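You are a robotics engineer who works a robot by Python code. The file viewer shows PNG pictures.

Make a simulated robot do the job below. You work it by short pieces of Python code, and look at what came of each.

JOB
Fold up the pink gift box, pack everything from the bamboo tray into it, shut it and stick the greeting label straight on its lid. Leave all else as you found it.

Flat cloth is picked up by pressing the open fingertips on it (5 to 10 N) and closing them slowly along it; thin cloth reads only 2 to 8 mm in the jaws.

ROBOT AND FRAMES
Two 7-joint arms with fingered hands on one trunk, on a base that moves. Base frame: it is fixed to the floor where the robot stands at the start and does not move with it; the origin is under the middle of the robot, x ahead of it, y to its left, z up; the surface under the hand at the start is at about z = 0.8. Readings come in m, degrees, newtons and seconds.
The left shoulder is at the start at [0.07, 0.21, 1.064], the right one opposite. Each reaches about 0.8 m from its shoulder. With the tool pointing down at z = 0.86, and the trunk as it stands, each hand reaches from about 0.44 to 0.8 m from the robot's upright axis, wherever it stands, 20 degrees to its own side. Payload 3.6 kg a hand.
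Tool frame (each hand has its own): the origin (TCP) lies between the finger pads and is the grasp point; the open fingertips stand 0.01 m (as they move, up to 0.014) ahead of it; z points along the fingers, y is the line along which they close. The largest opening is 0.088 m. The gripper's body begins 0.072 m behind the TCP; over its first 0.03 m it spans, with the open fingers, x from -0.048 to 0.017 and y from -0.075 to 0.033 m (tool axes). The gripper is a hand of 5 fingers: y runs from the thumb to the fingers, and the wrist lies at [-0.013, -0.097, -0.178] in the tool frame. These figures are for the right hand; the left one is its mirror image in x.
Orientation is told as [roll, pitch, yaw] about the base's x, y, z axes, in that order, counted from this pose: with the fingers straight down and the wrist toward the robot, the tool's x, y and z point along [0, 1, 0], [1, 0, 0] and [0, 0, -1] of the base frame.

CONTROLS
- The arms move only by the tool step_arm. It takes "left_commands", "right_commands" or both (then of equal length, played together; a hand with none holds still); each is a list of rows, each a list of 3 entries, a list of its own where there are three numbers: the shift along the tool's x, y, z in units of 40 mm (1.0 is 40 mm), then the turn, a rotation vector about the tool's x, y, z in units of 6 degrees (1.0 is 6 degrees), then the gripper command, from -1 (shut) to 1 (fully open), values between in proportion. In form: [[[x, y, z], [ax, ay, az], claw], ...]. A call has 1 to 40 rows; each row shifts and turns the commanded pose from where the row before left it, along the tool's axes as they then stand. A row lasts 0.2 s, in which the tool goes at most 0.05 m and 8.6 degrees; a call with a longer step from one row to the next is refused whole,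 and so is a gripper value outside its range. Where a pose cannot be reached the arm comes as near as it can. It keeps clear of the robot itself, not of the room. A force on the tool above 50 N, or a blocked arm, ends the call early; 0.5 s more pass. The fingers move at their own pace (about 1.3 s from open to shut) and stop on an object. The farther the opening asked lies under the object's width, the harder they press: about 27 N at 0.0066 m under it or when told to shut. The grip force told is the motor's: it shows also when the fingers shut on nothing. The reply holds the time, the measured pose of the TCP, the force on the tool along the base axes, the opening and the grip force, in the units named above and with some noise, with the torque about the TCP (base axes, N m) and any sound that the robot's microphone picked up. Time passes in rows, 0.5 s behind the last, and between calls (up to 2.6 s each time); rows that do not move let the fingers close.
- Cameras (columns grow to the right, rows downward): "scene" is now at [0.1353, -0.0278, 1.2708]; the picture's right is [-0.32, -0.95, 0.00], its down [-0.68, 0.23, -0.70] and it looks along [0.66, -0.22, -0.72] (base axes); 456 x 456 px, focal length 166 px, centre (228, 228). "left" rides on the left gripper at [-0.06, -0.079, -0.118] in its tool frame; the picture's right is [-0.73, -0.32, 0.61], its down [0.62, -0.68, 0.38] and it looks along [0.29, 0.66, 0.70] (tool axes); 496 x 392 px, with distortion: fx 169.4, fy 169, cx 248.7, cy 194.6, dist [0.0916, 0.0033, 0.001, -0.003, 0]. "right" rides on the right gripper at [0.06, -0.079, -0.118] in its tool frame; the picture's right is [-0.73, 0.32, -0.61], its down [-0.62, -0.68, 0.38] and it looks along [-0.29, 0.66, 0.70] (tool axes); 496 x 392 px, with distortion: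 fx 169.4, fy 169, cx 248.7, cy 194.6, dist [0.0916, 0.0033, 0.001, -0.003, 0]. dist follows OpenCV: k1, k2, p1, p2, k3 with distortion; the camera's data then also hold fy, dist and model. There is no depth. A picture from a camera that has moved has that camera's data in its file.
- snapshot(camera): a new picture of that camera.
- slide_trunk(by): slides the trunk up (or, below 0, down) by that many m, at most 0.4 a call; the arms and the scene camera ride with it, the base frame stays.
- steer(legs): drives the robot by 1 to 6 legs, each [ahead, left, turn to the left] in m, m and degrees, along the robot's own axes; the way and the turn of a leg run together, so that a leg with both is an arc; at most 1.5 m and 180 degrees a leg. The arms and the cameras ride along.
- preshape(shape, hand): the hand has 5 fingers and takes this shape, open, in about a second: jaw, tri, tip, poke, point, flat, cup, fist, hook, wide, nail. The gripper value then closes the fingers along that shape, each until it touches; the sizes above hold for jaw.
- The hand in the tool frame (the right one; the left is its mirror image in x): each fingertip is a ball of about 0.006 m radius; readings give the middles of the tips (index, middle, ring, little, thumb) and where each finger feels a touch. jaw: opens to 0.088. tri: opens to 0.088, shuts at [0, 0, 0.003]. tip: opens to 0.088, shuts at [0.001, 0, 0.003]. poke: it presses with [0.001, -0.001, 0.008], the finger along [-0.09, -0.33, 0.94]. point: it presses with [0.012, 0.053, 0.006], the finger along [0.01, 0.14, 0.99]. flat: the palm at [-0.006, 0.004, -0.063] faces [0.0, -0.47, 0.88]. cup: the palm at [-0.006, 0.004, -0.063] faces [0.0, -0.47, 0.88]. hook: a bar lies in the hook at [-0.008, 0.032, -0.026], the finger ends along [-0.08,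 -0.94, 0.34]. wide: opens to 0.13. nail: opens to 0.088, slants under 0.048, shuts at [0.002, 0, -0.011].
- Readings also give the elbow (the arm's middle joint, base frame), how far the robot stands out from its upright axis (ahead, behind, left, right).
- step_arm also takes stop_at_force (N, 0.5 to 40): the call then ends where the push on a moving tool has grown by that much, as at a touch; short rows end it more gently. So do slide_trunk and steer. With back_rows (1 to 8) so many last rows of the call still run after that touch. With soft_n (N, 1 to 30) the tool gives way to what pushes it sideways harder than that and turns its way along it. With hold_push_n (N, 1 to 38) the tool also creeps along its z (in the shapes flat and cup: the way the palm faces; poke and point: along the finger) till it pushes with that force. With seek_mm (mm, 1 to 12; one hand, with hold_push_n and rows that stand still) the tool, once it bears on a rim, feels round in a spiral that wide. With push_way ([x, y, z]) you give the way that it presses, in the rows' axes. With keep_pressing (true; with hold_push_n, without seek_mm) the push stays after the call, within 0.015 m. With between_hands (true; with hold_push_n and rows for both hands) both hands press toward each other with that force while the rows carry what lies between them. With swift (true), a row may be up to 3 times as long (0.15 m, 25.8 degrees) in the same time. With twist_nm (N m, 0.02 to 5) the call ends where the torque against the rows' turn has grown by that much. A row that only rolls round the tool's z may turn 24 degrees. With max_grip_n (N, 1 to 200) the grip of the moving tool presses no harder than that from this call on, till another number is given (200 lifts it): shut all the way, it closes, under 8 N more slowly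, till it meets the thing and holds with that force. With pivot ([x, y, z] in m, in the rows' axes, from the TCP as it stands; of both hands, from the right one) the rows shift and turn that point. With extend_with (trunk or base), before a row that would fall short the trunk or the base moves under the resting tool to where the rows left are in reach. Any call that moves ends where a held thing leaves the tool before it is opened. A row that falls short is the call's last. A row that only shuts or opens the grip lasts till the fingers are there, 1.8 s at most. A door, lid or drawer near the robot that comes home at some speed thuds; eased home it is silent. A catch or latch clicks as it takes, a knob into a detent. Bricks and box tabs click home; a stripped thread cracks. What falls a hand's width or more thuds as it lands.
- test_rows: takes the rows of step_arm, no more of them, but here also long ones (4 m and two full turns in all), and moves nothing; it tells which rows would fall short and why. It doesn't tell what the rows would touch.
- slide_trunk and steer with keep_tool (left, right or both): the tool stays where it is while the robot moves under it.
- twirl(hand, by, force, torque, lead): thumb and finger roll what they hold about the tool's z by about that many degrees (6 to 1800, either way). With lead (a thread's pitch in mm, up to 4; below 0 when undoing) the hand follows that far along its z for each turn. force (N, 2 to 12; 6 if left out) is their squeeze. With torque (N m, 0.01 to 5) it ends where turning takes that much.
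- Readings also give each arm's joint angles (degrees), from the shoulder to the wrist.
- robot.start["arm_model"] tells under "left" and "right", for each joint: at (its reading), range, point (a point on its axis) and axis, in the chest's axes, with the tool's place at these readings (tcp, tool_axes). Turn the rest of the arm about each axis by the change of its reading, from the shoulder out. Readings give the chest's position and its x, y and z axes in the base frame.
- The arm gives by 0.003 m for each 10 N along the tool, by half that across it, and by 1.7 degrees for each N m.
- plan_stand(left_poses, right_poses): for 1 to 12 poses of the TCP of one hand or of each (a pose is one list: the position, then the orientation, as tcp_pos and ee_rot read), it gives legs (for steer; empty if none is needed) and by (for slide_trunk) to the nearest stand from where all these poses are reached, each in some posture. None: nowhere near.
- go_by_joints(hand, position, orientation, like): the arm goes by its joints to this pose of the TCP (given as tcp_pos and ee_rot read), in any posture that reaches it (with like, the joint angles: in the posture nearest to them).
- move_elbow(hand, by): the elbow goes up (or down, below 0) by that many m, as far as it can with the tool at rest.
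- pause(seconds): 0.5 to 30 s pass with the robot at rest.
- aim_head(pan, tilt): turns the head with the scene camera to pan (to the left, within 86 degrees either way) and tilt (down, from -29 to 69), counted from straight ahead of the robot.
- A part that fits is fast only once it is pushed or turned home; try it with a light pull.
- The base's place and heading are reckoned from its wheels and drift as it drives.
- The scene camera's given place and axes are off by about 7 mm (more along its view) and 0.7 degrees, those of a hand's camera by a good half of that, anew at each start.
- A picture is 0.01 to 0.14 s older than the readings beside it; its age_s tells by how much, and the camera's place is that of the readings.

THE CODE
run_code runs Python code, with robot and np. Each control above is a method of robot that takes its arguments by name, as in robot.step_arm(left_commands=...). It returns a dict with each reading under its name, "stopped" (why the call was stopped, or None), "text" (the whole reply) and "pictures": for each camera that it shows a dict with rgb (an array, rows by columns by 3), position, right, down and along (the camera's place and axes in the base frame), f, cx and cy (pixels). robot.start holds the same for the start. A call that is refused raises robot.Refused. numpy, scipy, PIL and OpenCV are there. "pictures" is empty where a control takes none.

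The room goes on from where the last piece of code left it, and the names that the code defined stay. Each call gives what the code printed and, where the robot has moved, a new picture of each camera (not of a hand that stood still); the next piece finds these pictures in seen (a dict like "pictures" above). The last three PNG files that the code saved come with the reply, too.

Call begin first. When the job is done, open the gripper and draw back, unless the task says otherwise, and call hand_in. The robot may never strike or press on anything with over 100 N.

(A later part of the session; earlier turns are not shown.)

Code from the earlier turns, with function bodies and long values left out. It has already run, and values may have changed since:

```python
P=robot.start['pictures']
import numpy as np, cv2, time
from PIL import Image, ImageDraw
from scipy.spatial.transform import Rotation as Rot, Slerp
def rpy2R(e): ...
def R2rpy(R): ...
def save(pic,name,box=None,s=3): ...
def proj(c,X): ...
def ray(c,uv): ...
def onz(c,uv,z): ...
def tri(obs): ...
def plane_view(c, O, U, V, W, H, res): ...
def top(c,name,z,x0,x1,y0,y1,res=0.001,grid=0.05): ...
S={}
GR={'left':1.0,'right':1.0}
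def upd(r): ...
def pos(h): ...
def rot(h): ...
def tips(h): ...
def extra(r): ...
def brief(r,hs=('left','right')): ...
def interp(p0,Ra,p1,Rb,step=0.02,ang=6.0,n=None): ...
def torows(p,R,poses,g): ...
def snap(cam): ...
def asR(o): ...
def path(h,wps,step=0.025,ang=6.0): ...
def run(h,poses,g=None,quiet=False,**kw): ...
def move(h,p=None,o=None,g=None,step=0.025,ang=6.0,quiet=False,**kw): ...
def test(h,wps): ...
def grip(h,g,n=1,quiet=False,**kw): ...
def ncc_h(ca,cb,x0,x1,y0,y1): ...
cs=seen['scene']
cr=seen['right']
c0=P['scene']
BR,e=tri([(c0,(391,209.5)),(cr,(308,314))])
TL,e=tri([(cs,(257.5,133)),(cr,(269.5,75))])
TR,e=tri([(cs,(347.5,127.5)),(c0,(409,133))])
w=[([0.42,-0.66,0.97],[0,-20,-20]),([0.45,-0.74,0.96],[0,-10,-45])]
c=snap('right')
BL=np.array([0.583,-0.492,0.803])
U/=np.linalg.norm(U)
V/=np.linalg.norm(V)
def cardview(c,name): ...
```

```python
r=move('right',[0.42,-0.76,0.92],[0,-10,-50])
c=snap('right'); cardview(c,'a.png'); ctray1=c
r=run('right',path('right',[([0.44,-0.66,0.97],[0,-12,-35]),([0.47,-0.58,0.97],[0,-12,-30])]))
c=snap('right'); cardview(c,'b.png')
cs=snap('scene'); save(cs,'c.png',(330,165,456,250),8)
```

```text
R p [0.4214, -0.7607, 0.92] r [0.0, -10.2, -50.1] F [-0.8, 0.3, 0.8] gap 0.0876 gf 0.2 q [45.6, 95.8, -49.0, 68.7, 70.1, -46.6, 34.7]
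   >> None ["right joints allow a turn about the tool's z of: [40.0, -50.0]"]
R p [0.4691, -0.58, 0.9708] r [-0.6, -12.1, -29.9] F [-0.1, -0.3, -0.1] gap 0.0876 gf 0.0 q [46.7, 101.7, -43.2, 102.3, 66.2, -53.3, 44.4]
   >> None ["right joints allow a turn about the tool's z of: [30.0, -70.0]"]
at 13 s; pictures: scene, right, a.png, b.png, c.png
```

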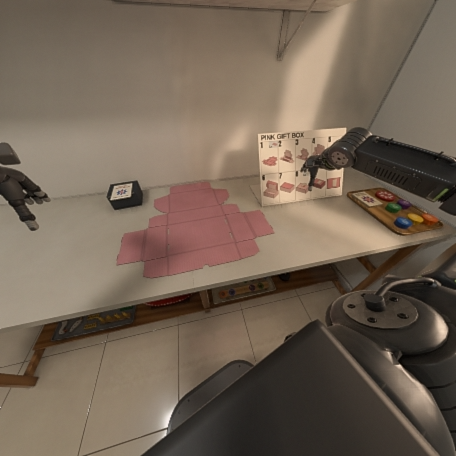

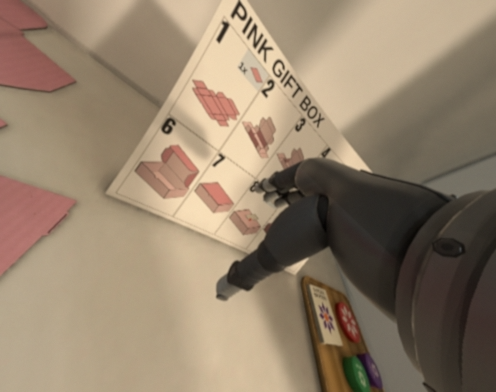

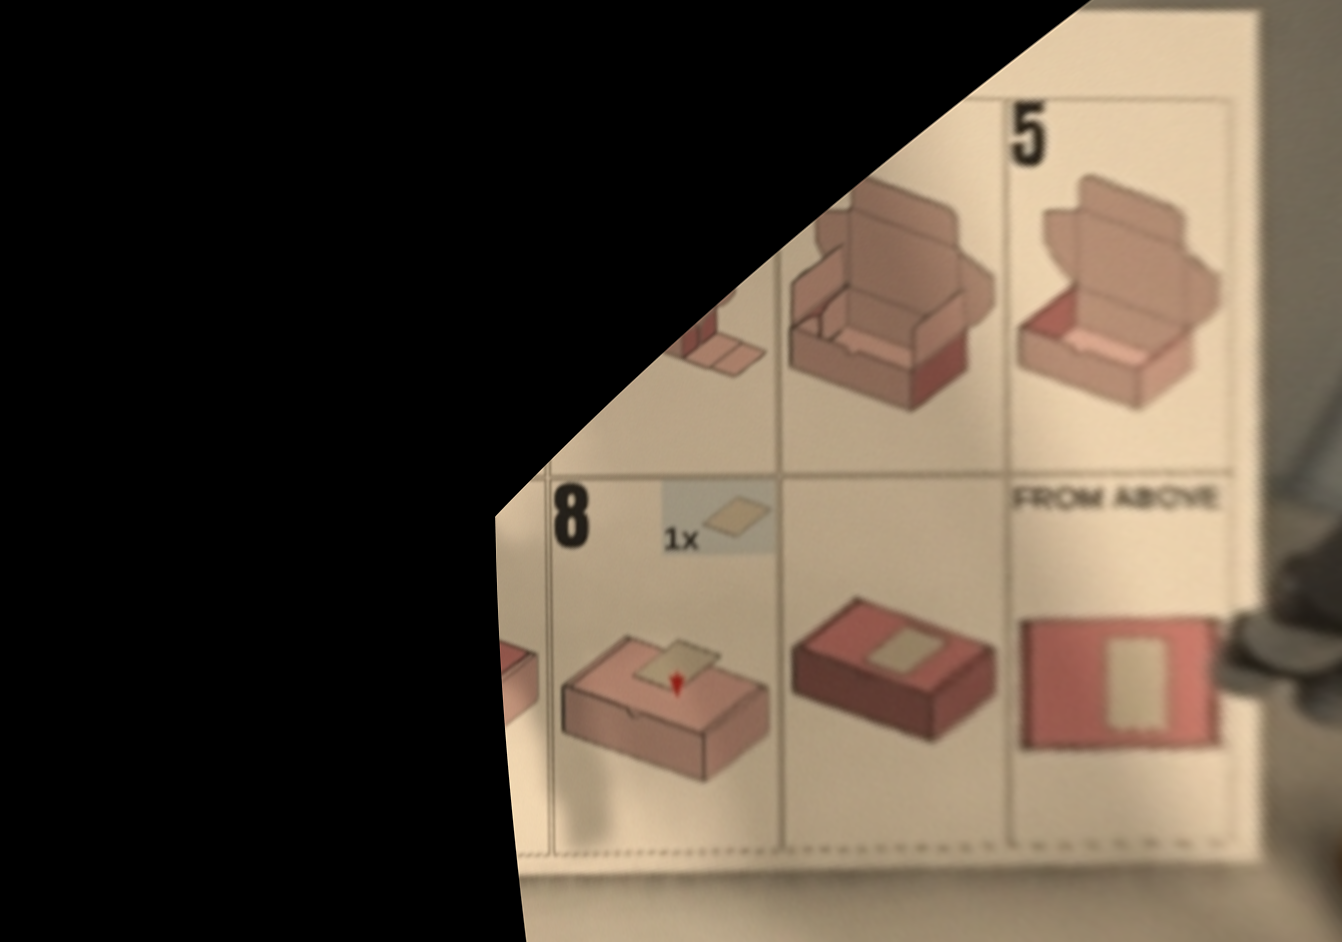

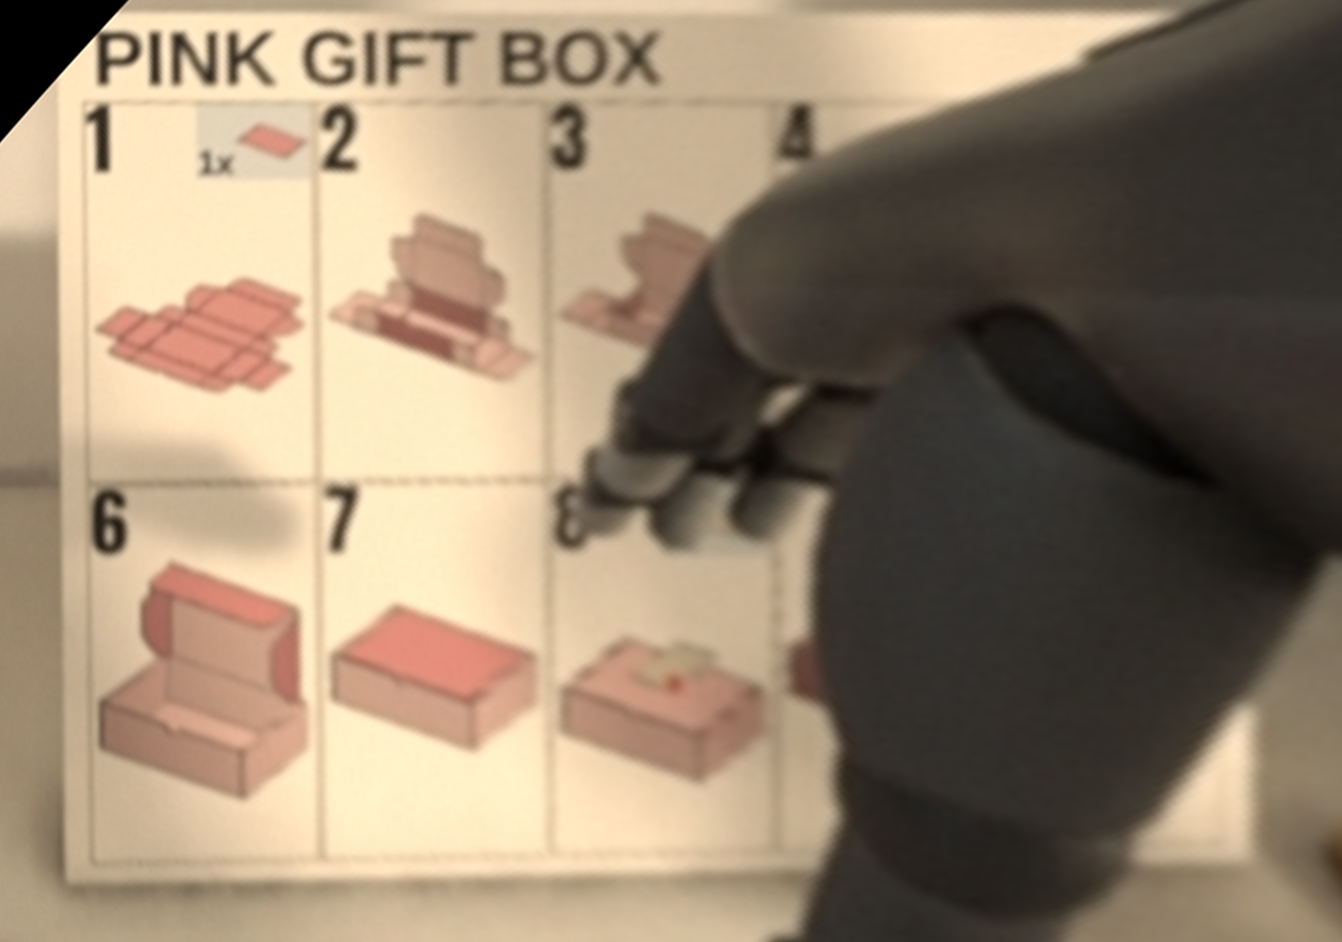

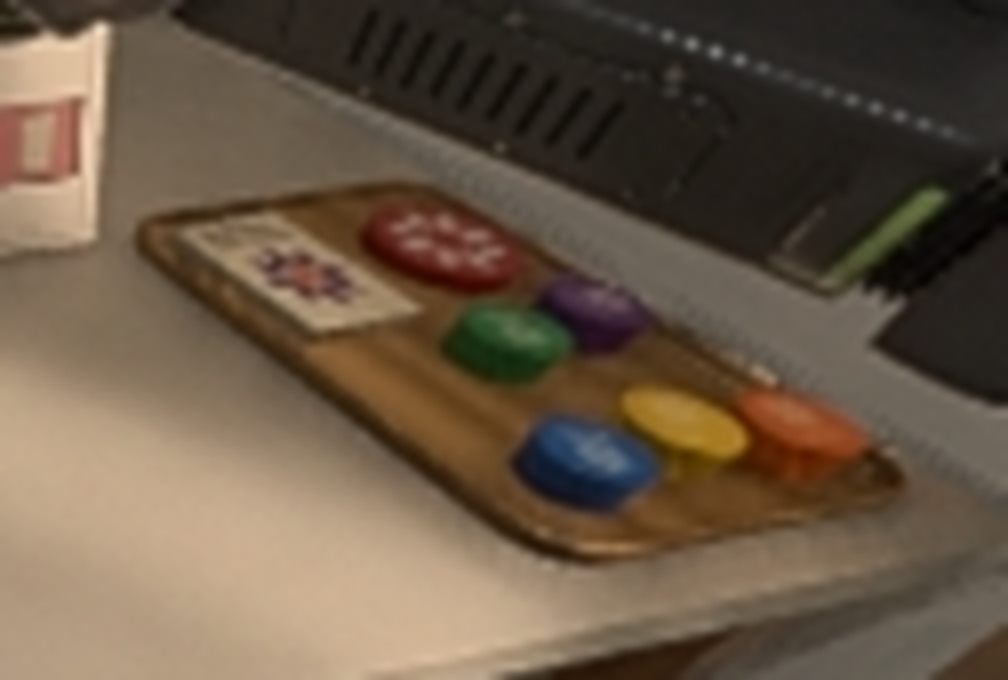

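```python
r=run('right',path('right',[([0.44,-0.45,1.03],[0,-20,-10]),([0.48,-0.17,1.05],[0,-20,15])]))
r=move('left',[0.48,0.17,1.05],[0,-20,-15])
r=upd(robot.steer(legs=[[0,-0.02,-15]])); print(r['text'])
r=upd(robot.aim_head(pan=0,tilt=45))
```

```text
R p [0.4776, -0.1692, 1.0524] r [0.2, -19.9, 15.0] F [0.6, 0.3, 0.5] gap 0.0876 gf 0.0 q [84.0, 61.0, -53.8, 133.5, 62.3, -81.1, 53.9]
   >> None ["right joints allow a turn about the tool's z of: [120.0, -130.0]"]
L p [0.4808, 0.1735, 1.0501] r [0.2, -20.0, -15.2] F [0.4, 0.9, 0.6] gap 0.0877 gf 0.0 q [124.5, 66.0, -100.3, 132.9, 66.6, -62.9, 61.4]
   >> None ["left joints allow a turn about the tool's z of: [130.0, -120.0]"]
time: 21.4
left_tcp_pos: [0.5054, 0.0225, 1.0494]
left_ee_rot: [0.0, -20.0, -30.2]
left_wrist_force: [0.0, -0.7, 0.2]
left_moment: [0.01, 0.01, 0.01]
left_finger_gap: 0.0877
left_grip_force: 0.1
left_shape: jaw
left_fingertips: [[-0.0051, 0.0494, 0.0021], [0.0081, 0.0499, 0.0031], [0.0226, 0.0501, -0.0003], [0.0362, 0.0474, -0.0159], [-0.0006, -0.049, 0.0008]]
left_joint angles: [124.5, 66.0, -100.3, 132.9, 66.6, -63.0, 61.4]
left_elbow: [0.3129, 0.3925, 1.1396]
right_tcp_pos: [0.4139, -0.3056, 1.0516]
right_ee_rot: [0.2, -20.1, -0.2]
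right_wrist_force: [-0.8, 0.1, 0.7]
right_moment: [-0.03, 0.01, 0.0]
right_finger_gap: 0.0876
right_grip_force: 0.0
right_shape: jaw
right_fingertips: [[0.005, 0.0491, 0.0021], [-0.0092, 0.0498, 0.0025], [-0.0226, 0.0505, 0.0005], [-0.0357, 0.0482, -0.0163], [-0.0004, -0.0508, 0.0007]]
right_joint angles: [83.8, 61.1, -53.8, 133.4, 62.3, -80.9, 53.8]
right_elbow: [0.1073, -0.5329, 1.0581]
trunk travel left (down, up): [-0.596, 0.344]
robot x, y, heading: [-0.0037, -0.0202, -15.2]
stands out: [0.54, 0.267, 0.544, 0.538]
chest position: [-0.0004, -0.0203, 1.0602]
chest axes: [[0.9656, -0.2602, -0.0021], [0.2602, 0.9656, -0.0006], [0.0022, 0.0001, 1.0]]
head pan, tilt: [-30.0, 45.0]
at 23 s; pictures: scene, right, left
```

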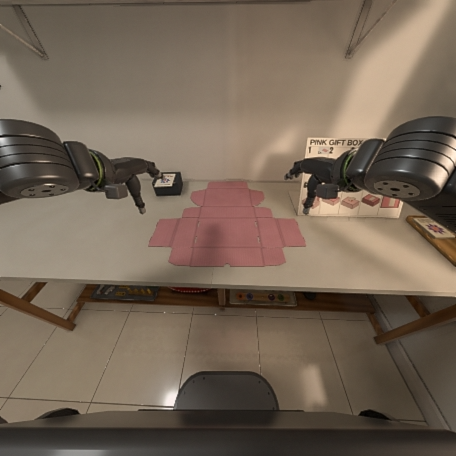

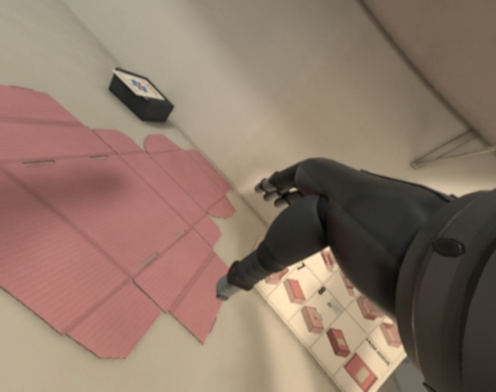

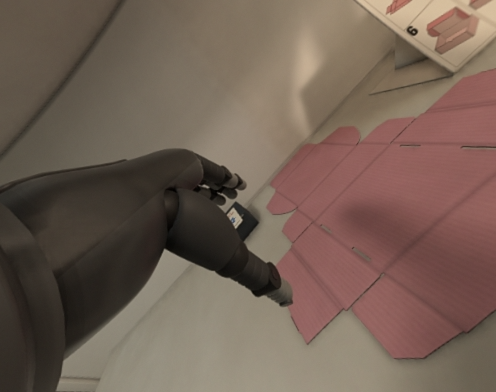

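```python
src3 = r'''
RW=Rot.from_euler('z',15,degrees=True).as_matrix()   # base -> work
def pos(h): return RW@np.array(S[h+'_tcp_pos'],float)
def rot(h): return RW@rpy2R(S[h+'_ee_rot'])
def force(h): return RW@np.array(S[h+'_wrist_force'],float)
def elbow(h): return RW@np.array(S[h+'_elbow'],float)
def camW(c):
    if c.get('W'): return c
    c=dict(c)
    for k in ('position','right','down','along'): c[k]=RW@np.asarray(c[k])
    c['W']=True; return c
def snap(cam):
    r=robot.snapshot(camera=cam); upd(r); return camW(r['pictures'][cam])
def f3(v,n=4): return np.round(np.asarray(v,float),n).tolist()
def brief(r,hs=('left','right')):
    for h in hs:
        print(h[0].upper(),'p',f3(pos(h)),'r',f3(R2rpy(rot(h)),1),'F',f3(force(h),1),'gap',S[h+'_finger_gap'],'gf',S[h+'_grip_force'],'q',[int(round(a)) for a in S[h+'_joint angles']],'el',f3(elbow(h),2))
    e=[l for l in extra(r) if 'joints allow' not in l]
    if e or r.get('stopped'): print('   >>',r.get('stopped'),e)
AM=robot.start['arm_model']
def chest():
    return RW@np.array(S['chest position']), RW@np.array(S['chest axes']).T
def fk(h,q):
    m=AM[h]; R=np.eye(3); t=np.zeros(3); pts=[]; axs=[]
    for i in range(7):
        p=np.array(m['point'][i]); a=np.array(m['axis'][i]); a=a/np.linalg.norm(a)
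        pts.append(R@p+t); axs.append(R@a)
        Ri=Rot.from_rotvec(a*np.radians(q[i]-m['at'][i])).as_matrix()
        t=t+R@(p-Ri@p); R=R@Ri
    return R@np.array(m['tcp'])+t, R@np.array(m['tool_axes']).T, np.array(pts), np.array(axs)
def ik(h,p,R,q0,ch=None,it=60):
    cp,cR=ch if ch is not None else chest()
    p=cR.T@(np.asarray(p)-cp); R=cR.T@asR(R); q=np.array(q0,float); rg=np.array(AM[h]['range'])
    for i in range(it):
        tp,tR,pts,axs=fk(h,q)
        U,_,Vt=np.linalg.svd(R@tR.T)
        e=np.r_[p-tp,0.2*Rot.from_matrix(U@Vt).as_rotvec()]
        if np.linalg.norm(e)<2e-4: break
        J=np.r_[np.cross(axs,tp-pts).T,0.2*axs.T]
        for k in range(3):
            dq=J.T@np.linalg.solve(J@J.T+1e-4*np.eye(6),e)
            bad=((q<=rg[:,0]+1)&(dq<0))|((q>=rg[:,1]-1)&(dq>0))
            if not bad.any(): break
            J[:,bad]=0
        dq=np.degrees(dq); m=np.abs(dq).max()
        if m>15: dq*=15/m
        q=np.clip(q+dq,rg[:,0]+1,rg[:,1]-1)
    return q,np.linalg.norm(e),(pts@cR.T+cp)
def both(lp,rp,gl=None,gr=None,quiet=False,**kw):
    n=max(len(lp),len(rp))
    def pad(h,ps):
        ps=list(ps) or [(pos(h),rot(h))]
        return ps+[ps[-1]]*(n-len(ps))
    L=torows(pos('left'),rot('left'),pad('left',lp),GR['left'] if gl is None else gl); Rr=torows(pos('right'),rot('right'),pad('right',rp),GR['right'] if gr is None else gr)
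    GR['left']=L[-1][2]; GR['right']=Rr[-1][2]
    for i in range(0,n,40):
        r=upd(robot.step_arm(left_commands=L[i:i+40],right_commands=Rr[i:i+40],**kw))
        if r.get('stopped'): break
    if not quiet: brief(r)
    return r
def shape(h,s):
    r=upd(robot.preshape(shape=s,hand=h)); GR[h]=1.0; return r
'''
open('lib3.py','w').write(src3); exec(src3)
brief(r)
for h in ('left','right'):
    tp,tR,pts,axs=fk(h,S[h+'_joint angles']); cp,cR=chest(); print(cR@tp+cp, R2rpy(cR@tR))
top(camW(seen['scene']),'a.png',0.805,0.3,1.1,-0.5,0.5,0.0008)
top(camW(seen['right']),'b.png',0.805,0.35,1.05,-0.4,0.4,0.0007)
top(camW(seen['left']),'c.png',0.805,0.35,1.05,-0.4,0.4,0.0007)
```

```text
L p [0.4825, 0.1522, 1.0495] r [0.1, -20.0, -15.1] F [0.7, -0.8, 0.4] gap 0.0877 gf 0.0 q [124, 66, -100, 133, 67, -63, 61] el [0.2, 0.46, 1.14]
R p [0.4791, -0.1885, 1.0515] r [0.2, -20.1, 14.8] F [-0.4, -0.4, -0.5] gap 0.0876 gf 0.1 q [84, 61, -54, 133, 62, -81, 54] el [0.24, -0.49, 1.06]
[0.48016457 0.1532488  1.05187879] [  0.20752165 -20.19427318 -15.24275472]
[ 0.47635804 -0.18765452  1.05377932] [  0.18193444 -20.18148195  14.961706  ]
at 23 s; pictures: a.png, b.png, c.png
```

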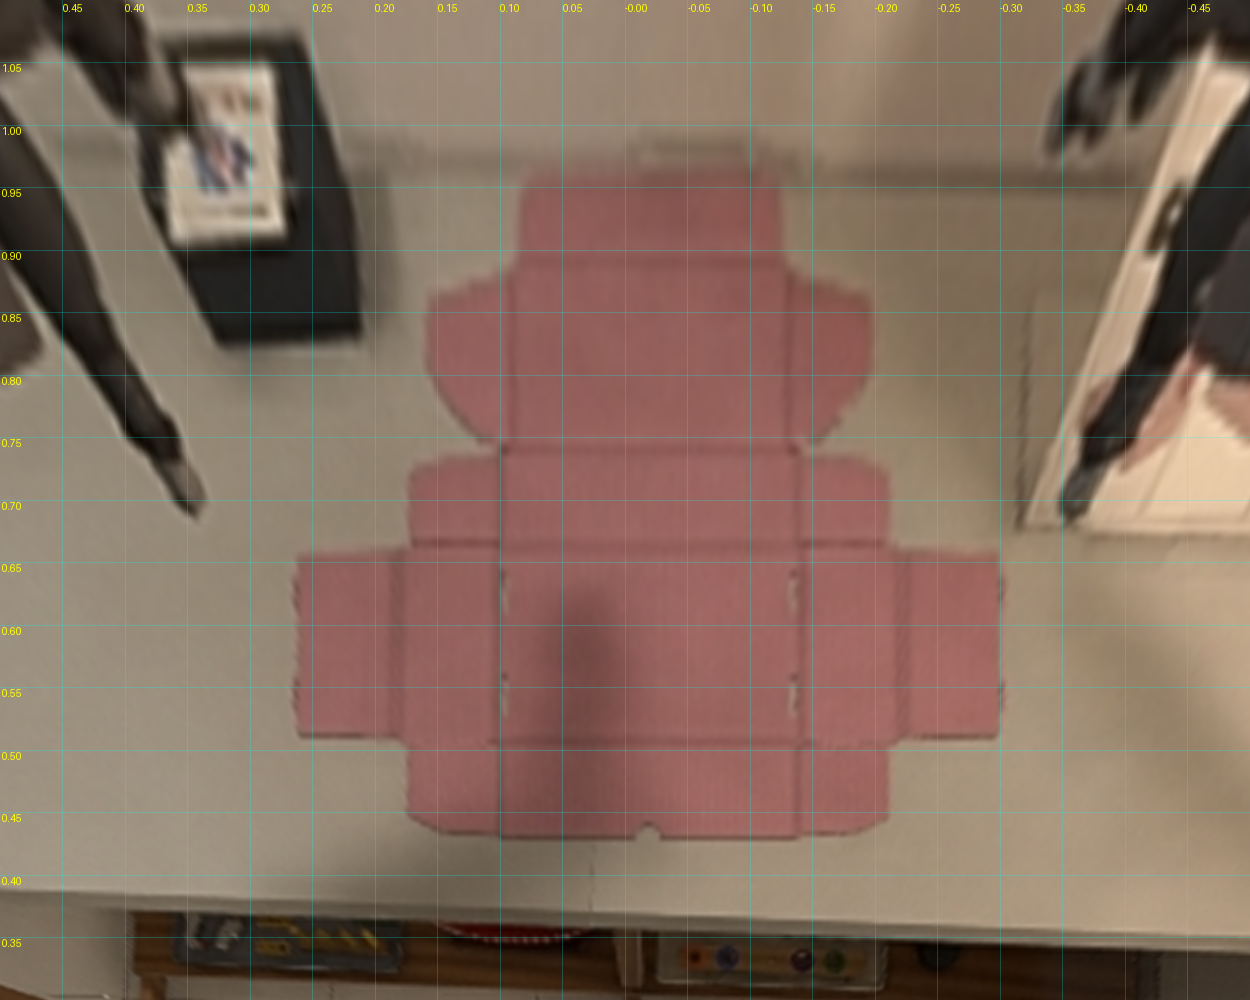

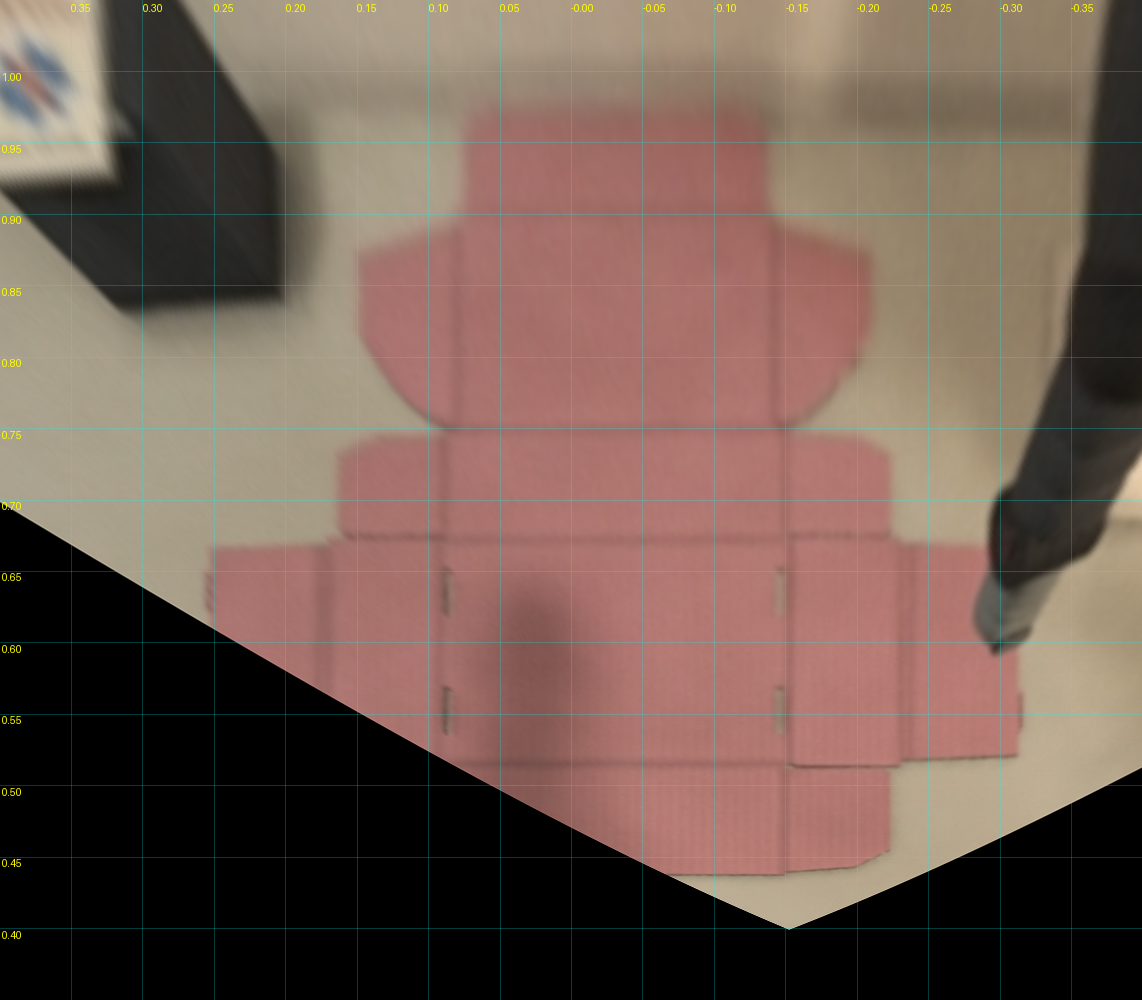

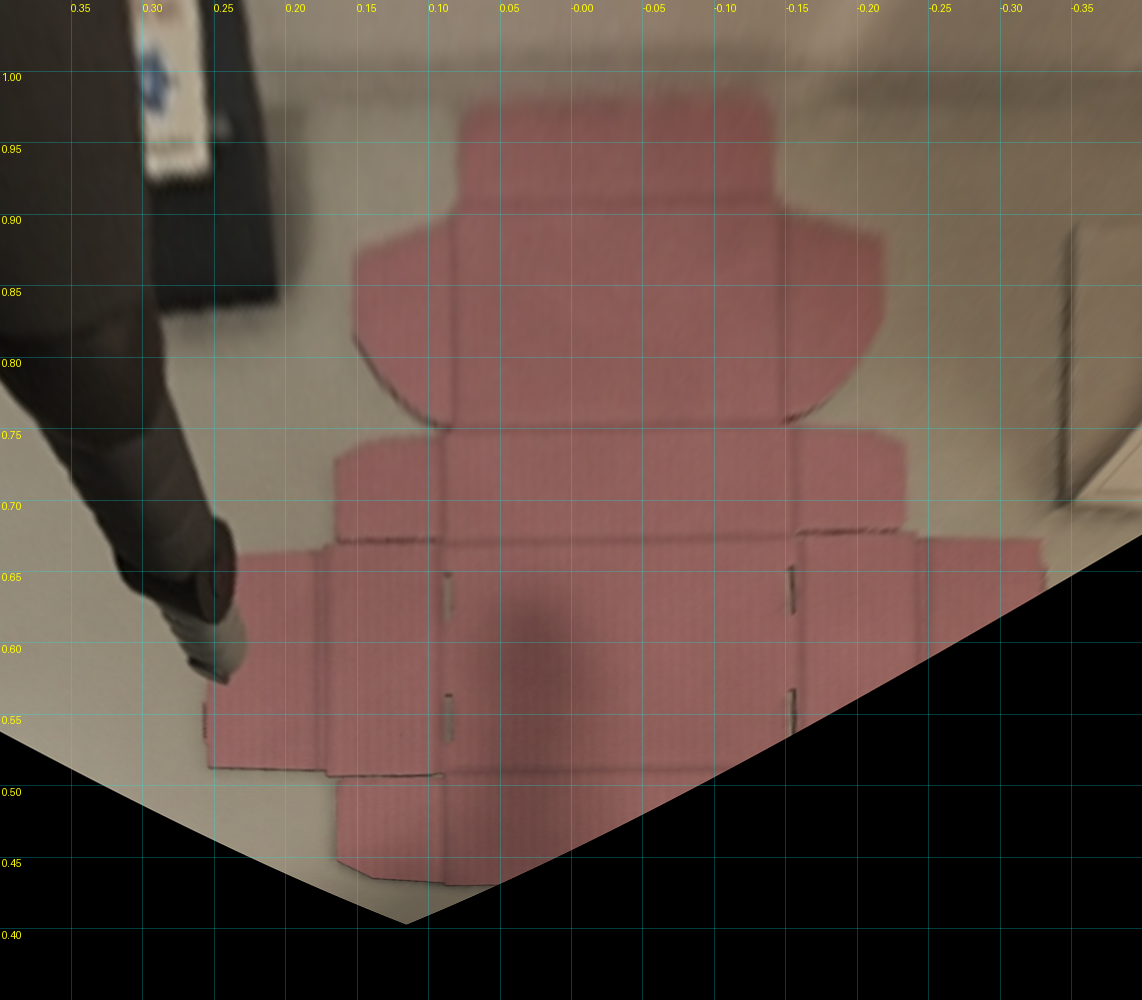

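```python
r=both(path('left',[([0.46,0.20,1.03],[-20,-10,-40])]),path('right',[([0.52,-0.05,0.98],[0,-20,0])]))
SH={}
ims=[]
for s in ['jaw','nail','poke','point','flat','tip']:
    r=shape('right',s)
    for g in ([1,0,-0.5,-1] if s in('jaw','nail','tip') else [1]):
        r=grip('right',g,quiet=True); SH[s,g]=np.array(S['right_fingertips']); print(s,g,S['right_finger_gap'],S['right_fingertips'])
        if g in (1,-1):
            c=snap('left'); p0=pos('right')
            im=plane_view(c,p0+np.array([-0.2,0,0.22]),[1,0,0],[0,0,-1],0.32,0.28,0.0009); ims.append(im)
while len(ims)%3: ims.append(ims[0]*0)
Image.fromarray(np.vstack([np.hstack(ims[i:i+3]) for i in range(0,len(ims),3)])).save('a.png')
```

```text
L p [0.4627, 0.2006, 1.0303] r [-19.9, -10.0, -40.2] F [-1.1, 0.6, 0.4] gap 0.0877 gf 0.0 q [115, 76, -98, 112, 124, -57, -2] el [0.17, 0.48, 1.1]
R p [0.5202, -0.0505, 0.981] r [0.1, -20.2, -0.1] F [-0.4, -0.1, 0.0] gap 0.0876 gf 0.0 q [116, 28, -106, 122, 50, -81, 102] el [0.33, -0.35, 1.18]
jaw 1 0.0876 [[0.005, 0.0491, 0.0021], [-0.0092, 0.0498, 0.0025], [-0.0226, 0.0505, 0.0005], [-0.0357, 0.0482, -0.0163], [-0.0004, -0.0508, 0.0007]]
jaw 0 0.0432 [[0.0049, 0.0284, 0.0029], [-0.0087, 0.0284, 0.0034], [-0.0223, 0.0274, 0.0], [-0.0351, 0.03, -0.0093], [0.0, -0.0277, 0.0021]]
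jaw -0.5 0.0223 [[0.0048, 0.014, 0.002], [-0.0094, 0.0171, 0.0028], [-0.0237, 0.0167, 0.0003], [-0.0354, 0.0198, -0.0108], [0.0005, -0.0127, 0.0004]]
jaw -1 0.0 [[0.0053, 0.0033, 0.004], [-0.0104, 0.0017, 0.0036], [-0.023, 0.0025, 0.0006], [-0.0361, 0.0037, -0.0104], [-0.0014, -0.0009, 0.002]]
nail 1 0.082 [[0.0004, 0.0488, 0.0017], [-0.0069, -0.0031, -0.04], [-0.0214, -0.0067, -0.0453], [-0.0301, -0.0061, -0.051], [0.0012, -0.0494, 0.0]]
nail 0 0.0428 [[0.0003, 0.0264, -0.0108], [-0.0071, -0.0026, -0.0388], [-0.0209, -0.0062, -0.0454], [-0.0314, -0.007, -0.0528], [0.0005, -0.0277, -0.0119]]
nail -0.5 0.0219 [[0.0019, 0.0168, -0.01], [-0.0071, -0.0026, -0.0388], [-0.0209, -0.0062, -0.0454], [-0.0301, -0.0073, -0.0527], [0.0022, -0.0174, -0.011]]
nail -1 0.0 [[0.0034, 0.004, -0.0103], [-0.0074, -0.0037, -0.039], [-0.0196, -0.0056, -0.0455], [-0.0301, -0.0073, -0.0527], [0.0018, -0.0066, -0.0111]]
poke 1 0.0 [[0.0018, 0.0001, 0.0021], [-0.0086, -0.0027, -0.0393], [-0.0209, -0.0054, -0.0469], [-0.0309, -0.0073, -0.0521], [0.0052, -0.0034, -0.0329]]
point 1 0.0 [[0.0104, 0.0532, -0.0001], [-0.0078, -0.0056, -0.0482], [-0.0206, -0.0076, -0.0517], [-0.0313, -0.0092, -0.0553], [0.0149, 0.0259, -0.0234]]
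flat 1 0.0 [[0.0095, 0.08, -0.0188], [-0.0093, 0.0889, -0.0158], [-0.0262, 0.0819, -0.0196], [-0.0451, 0.064, -0.0314], [0.0345, 0.0478, -0.0401]]
tip 1 0.0879 [[-0.0007, 0.0499, 0.0012], [-0.0076, -0.0033, -0.0387], [-0.0206, -0.0058, -0.0464], [-0.0304, -0.0067, -0.0531], [0.0002, -0.0496, 0.0004]]
tip 0 0.043 [[0.0003, 0.0275, 0.0022], [-0.0078, -0.0034, -0.0402], [-0.0209, -0.006, -0.0465], [-0.0304, -0.0067, -0.0531], [0.0001, -0.0279, 0.0033]]
tip -0.5 0.0219 [[-0.0007, 0.0176, 0.0028], [-0.0068, -0.0032, -0.0381], [-0.0209, -0.006, -0.0465], [-0.0319, -0.0069, -0.0514], [-0.0003, -0.0172, 0.0025]]
tip -1 0.0 [[0.0022, -0.0015, 0.0021], [-0.0073, -0.0034, -0.0423], [-0.0206, -0.0053, -0.0485], [-0.0302, -0.0067, -0.0544], [-0.0057, 0.0003, 0.0007]]
at 49 s; pictures: scene, right, left, a.png
```

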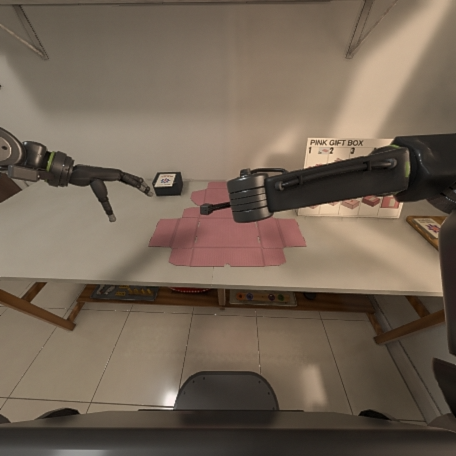

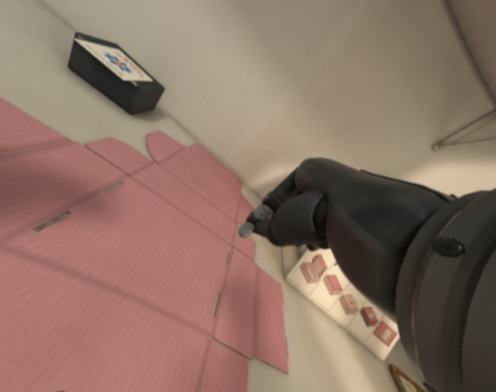

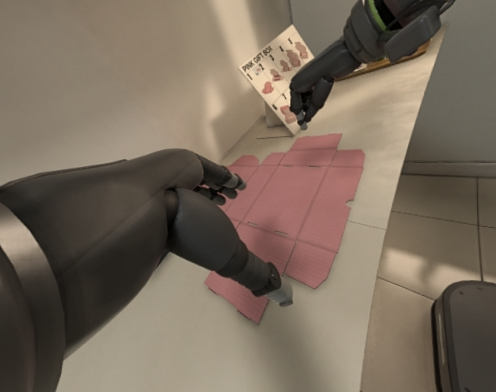

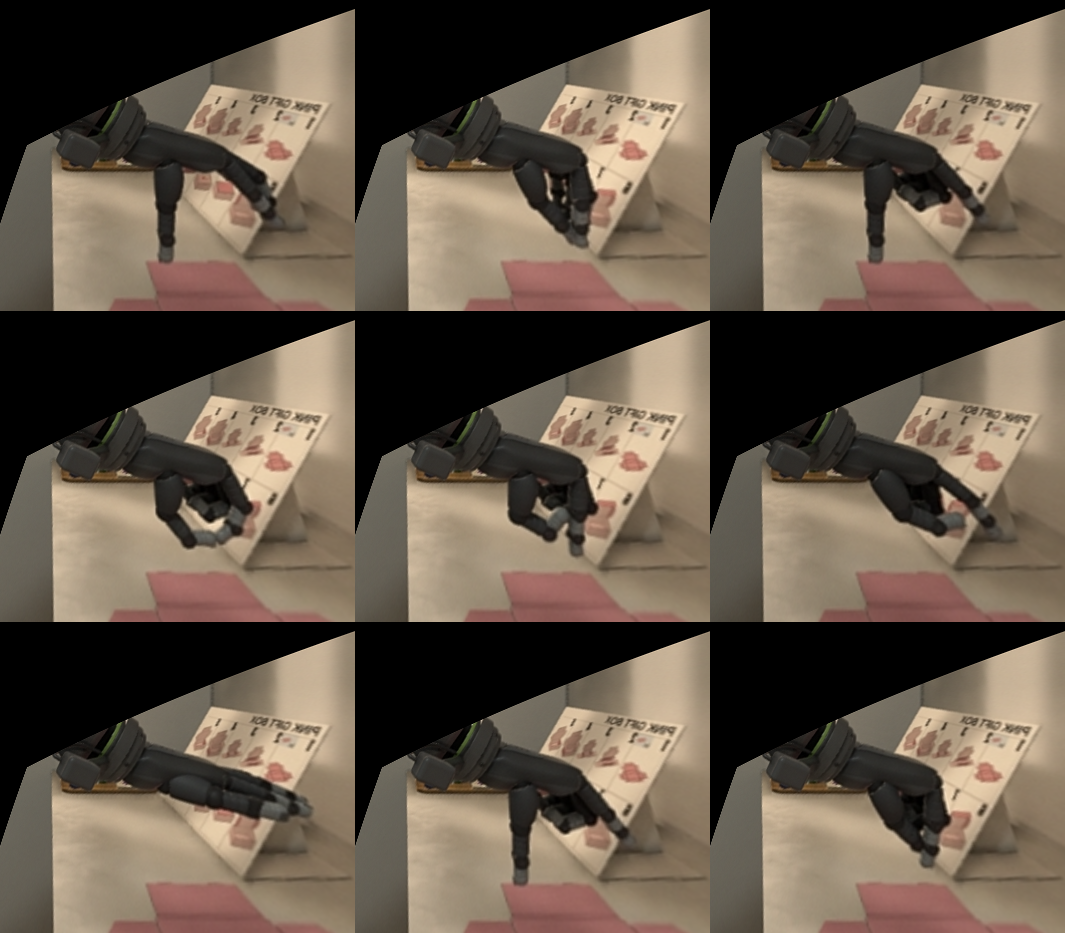

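```python
shape('right','poke'); shape('left','poke')
r=both(path('left',[([0.52,0.16,1.0],[0,-20,-15])]),path('right',[([0.52,-0.2,1.0],[0,-20,15])]))
r=upd(robot.slide_trunk(by=0.12,keep_tool='both')); brief(r); print(S['chest position'],extra(r))
CAL={'left':[],'right':[],'scene':[]}
def calsnap(h):
    robot.pause(seconds=0.5); c=snap(h); c['tp']=pos(h); c['tR']=rot(h); CAL[h].append(c); return c
views=[([0.55,0.19,0.92],[0,-10,-10]),([0.62,0.22,0.90],[0,-5,-45]),([0.50,0.10,0.89],[0,-20,0]),([0.52,0.14,0.95],[15,0,-30]),([0.66,0.13,0.92],[0,-10,-20]),([0.50,0.24,0.87],[-15,-25,-40])]
for p,o in views:
    pr=[p[0],-p[1]-0.06,p[2]]; orr=[-o[0],o[1],-o[2]]
    r=both(path('left',[(p,o)]),path('right',[(pr,orr)]))
    calsnap('left'); calsnap('right')
    c=snap('scene'); CAL['scene'].append(c)
Image.fromarray(np.vstack([np.hstack([c['rgb'] for c in CAL['right'][i:i+3]]) for i in (0,3)])).save('a.png')
Image.fromarray(np.vstack([np.hstack([c['rgb'] for c in CAL['left'][i:i+3]]) for i in (0,3)])).save('b.png')
```

```text
L p [0.5179, 0.1591, 0.9996] r [0.2, -19.9, -15.0] F [-0.1, -0.2, -0.2] gap 0.0 gf 0.1 q [116, 65, -103, 129, 56, -57, 63] el [0.22, 0.46, 1.12]
R p [0.5191, -0.2017, 0.9999] r [0.1, -20.1, 15.3] F [-0.5, -0.6, -0.6] gap 0.0 gf 0.2 q [123, 64, -112, 129, 56, -53, 64] el [0.21, -0.5, 1.14]
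L p [0.5175, 0.1594, 0.9991] r [0.2, -19.9, -15.0] F [-0.1, 0.2, 1.0] gap 0.0 gf 0.0 q [101, 65, -112, 131, 29, -51, 77] el [0.23, 0.46, 1.2]
R p [0.5185, -0.201, 0.999] r [0.0, -19.7, 15.0] F [-0.6, 0.7, 0.3] gap 0.0 gf 0.0 q [107, 64, -118, 130, 29, -48, 80] el [0.23, -0.49, 1.21]
[-0.0007, -0.0198, 1.1788] []
L p [0.5508, 0.1903, 0.9194] r [0.0, -10.1, -10.1] F [0.5, -0.4, -0.3] gap 0.0 gf 0.1 q [93, 59, -114, 115, 33, -46, 76] el [0.25, 0.44, 1.18]
R p [0.5511, -0.2507, 0.9209] r [0.1, -10.2, 10.0] F [-0.2, -0.5, -0.3] gap 0.0 gf 0.0 q [99, 60, -122, 114, 33, -41, 77] el [0.25, -0.48, 1.2]
L p [0.619, 0.221, 0.9045] r [-0.3, -5.0, -44.6] F [0.6, -0.7, 0.1] gap 0.0 gf 0.1 q [90, 51, -110, 79, 116, -31, -32] el [0.29, 0.41, 1.17]
R p [0.6193, -0.2813, 0.9001] r [0.2, -4.9, 45.2] F [-0.9, -0.0, 0.4] gap 0.0 gf 0.1 q [90, 52, -111, 76, 122, -32, -39] el [0.28, -0.45, 1.17]
L p [0.5008, 0.0985, 0.8873] r [0.0, -20.0, -0.3] F [0.1, -0.7, -0.1] gap 0.0 gf 0.0 q [69, 46, -102, 125, 4, -78, 97] el [0.29, 0.39, 1.1]
R p [0.4997, -0.1559, 0.8887] r [-0.0, -20.2, -0.4] F [-0.6, -0.2, -0.4] gap 0.0 gf 0.1 q [69, 48, -102, 126, 3, -77, 97] el [0.28, -0.44, 1.1]
L p [0.5192, 0.141, 0.9488] r [15.0, -0.1, -29.9] F [-0.7, 0.2, -0.6] gap 0.0 gf 0.2 q [91, 52, -103, 120, 46, -61, 47] el [0.28, 0.42, 1.18]
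R p [0.5214, -0.2004, 0.9505] r [-15.1, 0.0, 30.5] F [-0.3, -0.9, -0.7] gap 0.0 gf 0.0 q [92, 55, -104, 120, 48, -59, 44] el [0.27, -0.46, 1.18]
L p [0.6595, 0.1286, 0.9212] r [0.4, -9.8, -20.0] F [0.3, -0.1, 0.1] gap 0.0 gf 0.1 q [81, 40, -96, 85, 53, -38, 43] el [0.32, 0.36, 1.15]
R p [0.6607, -0.1912, 0.9214] r [0.1, -9.9, 19.7] F [-0.5, 0.2, -0.5] gap 0.0 gf 0.0 q [82, 42, -97, 85, 56, -36, 41] el [0.32, -0.42, 1.15]
L p [0.5019, 0.2404, 0.8668] r [-15.0, -25.2, -40.2] F [1.1, -0.4, 0.0] gap 0.0 gf 0.0 q [38, 71, -64, 95, 146, -27, -72] el [0.16, 0.47, 1.1]
R p [0.4996, -0.3002, 0.8684] r [14.9, -25.1, 40.2] F [-0.2, -0.5, -0.6] gap 0.0 gf 0.0 q [38, 72, -63, 93, 150, -30, -75] el [0.16, -0.52, 1.1]
at 74 s; pictures: scene, right, left, a.png, b.png
```

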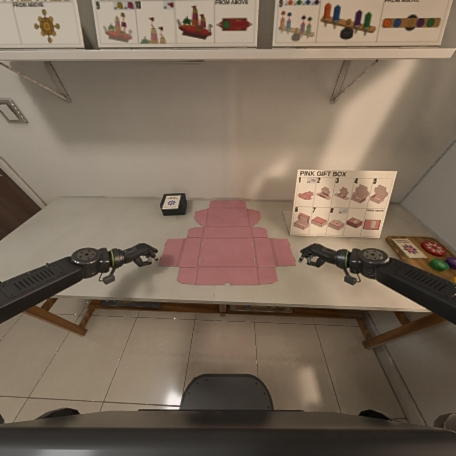

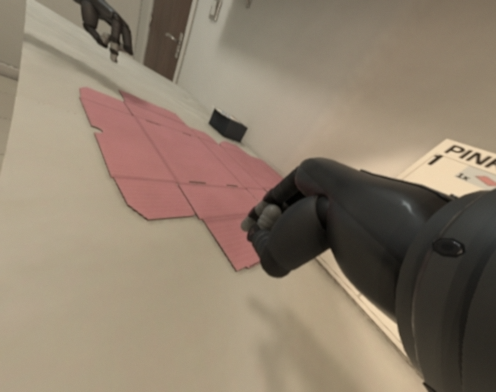

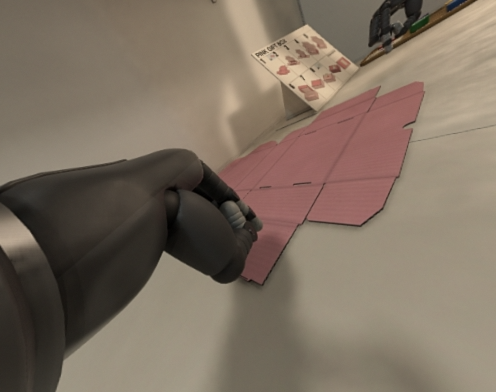

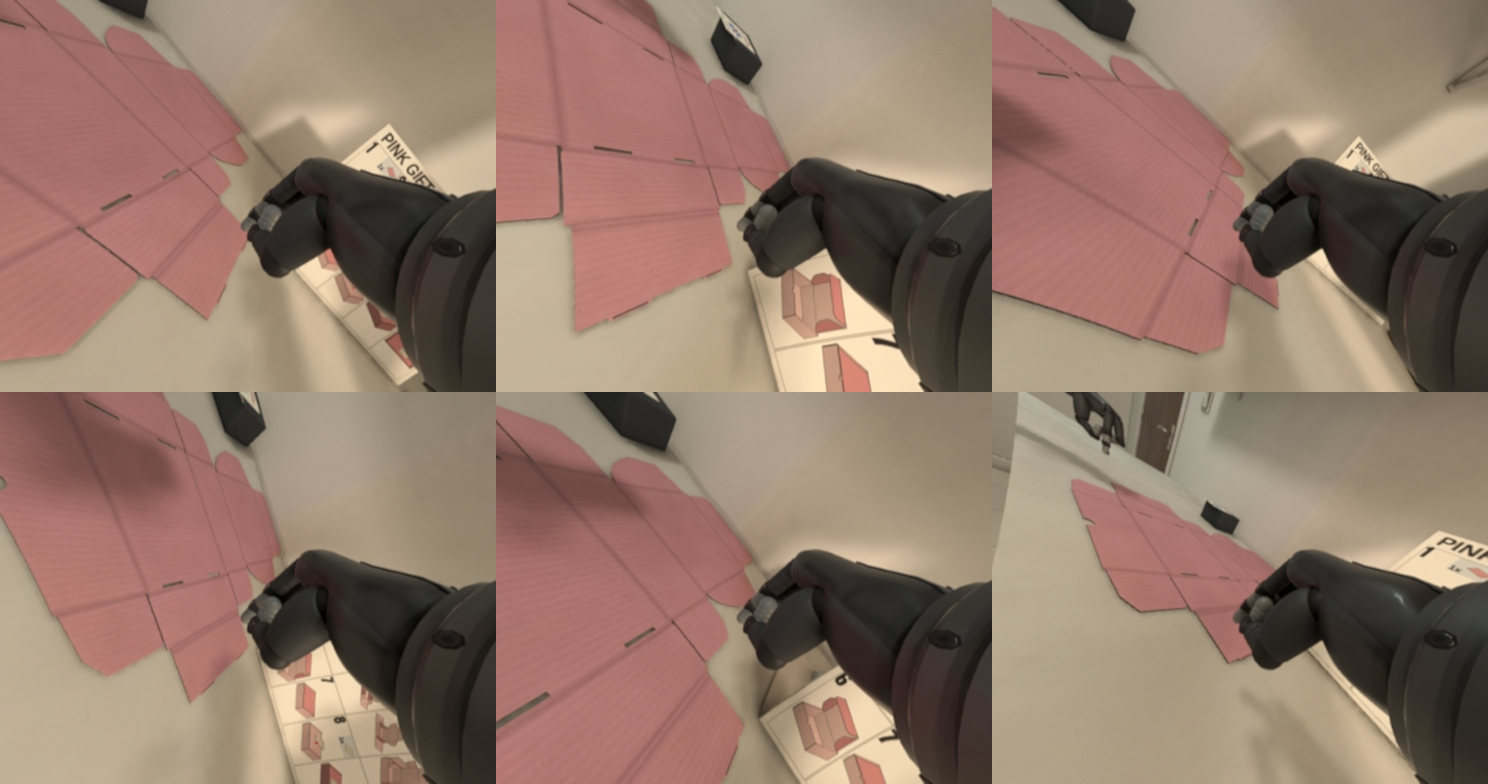

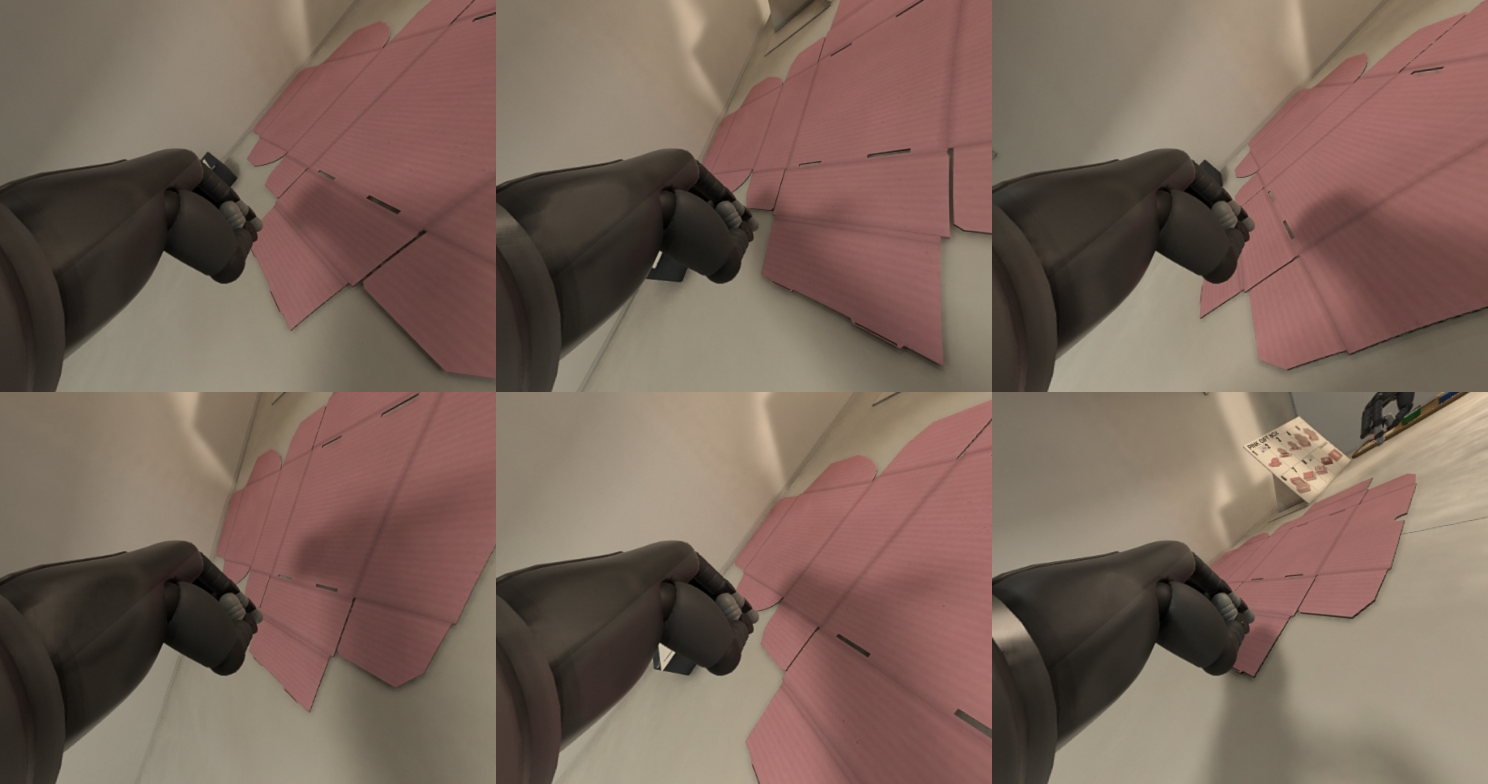

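```python
def probe(h,xy,o,z0=0.835,z1=0.795,f=2.0,back=0.03):
    move(h,[xy[0],xy[1],z0],o,quiet=True); move(h,[xy[0],xy[1],z0],o,quiet=True)
    r=move(h,[xy[0],xy[1],z1],o,step=0.002,stop_at_force=f,quiet=True)
    t=tips(h)[0]; print(h,'tip bottom',f3(t-[0,0,0.006]),'F',f3(force(h),1),r['stopped'],extra(r))
    move(h,pos(h)+[0,0,back],o,quiet=True); return t
r=both(path('left',[([0.47,0.22,0.86],[0,0,-30])]),path('right',[([0.47,-0.28,0.86],[0,0,30])]))
probe('left',[0.47,0.22],[0,0,-30]); probe('right',[0.47,-0.28],[0,0,30])
probe('left',[0.59,0.06],[0,0,-30]); probe('right',[0.59,-0.12],[0,0,30])
```

```text
L p [0.47, 0.2215, 0.8606] r [0.0, 0.0, -29.7] F [-0.3, 0.0, 0.4] gap 0.0 gf 0.0 q [69, 72, -93, 118, 54, -39, 30] el [0.19, 0.47, 1.13]
R p [0.4688, -0.2818, 0.8592] r [0.2, 0.0, 30.0] F [-0.0, 0.8, 1.0] gap 0.0 gf 0.1 q [65, 74, -88, 116, 59, -38, 24] el [0.18, -0.52, 1.13]
left tip bottom [0.4698, 0.2198, 0.8] F [0.6, 0.5, 0.2] stopped in row 16 (left hand): the force on the tool changed by as much as was asked; the commanded pose now lies on the row's line, as far along as the tool got ["left joints allow a turn about the tool's z of: [10.0, -60.0]", "stopped in row 16 (left hand): the force on the tool changed by as much as was asked; the commanded pose now lies on the row's line, as far along as the tool got"]
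right tip bottom [0.47, -0.2786, 0.8003] F [-0.5, -0.4, 0.7] stopped in row 16 (right hand): the force on the tool changed by as much as was asked; the commanded pose now lies on the row's line, as far along as the tool got ['right_touch: [[0.0044, 0.0027, 0.0091], -, -, -, -]', "right joints allow a turn about the tool's z of: [60.0, -10.0]", "stopped in row 16 (right hand): the force on the tool changed by as much as was asked; the commanded pose now lies on the row's line, as far along as the tool got"]
left tip bottom [0.5899, 0.0585, 0.8038] F [0.0, -0.1, 1.2] stopped in row 15 (left hand): the force on the tool changed by as much as was asked; the commanded pose now lies on the row's line, as far along as the tool got ['left_touch: [[-0.0045, 0.0036, 0.0091], -, -, -, -]', "left joints allow a turn about the tool's z of: [80.0, -110.0]", "stopped in row 15 (left hand): the force on the tool changed by as much as was asked; the commanded pose now lies on the row's line, as far along as the tool got"]
right tip bottom [0.5898, -0.1185, 0.805] F [0.1, -0.2, 0.8] stopped in row 14 (right hand): the force on the tool changed by as much as was asked; the commanded pose now lies on the row's line, as far along as the tool got ['right_touch: [[0.0037, 0.0036, 0.0099], -, -, -, -]', "right joints allow a turn about the tool's z of: [120.0, -80.0]", "stopped in row 14 (right hand): the force on the tool changed by as much as was asked; the commanded pose now lies on the row's line, as far along as the tool got"]
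at 102 s; pictures: scene, right, left
```

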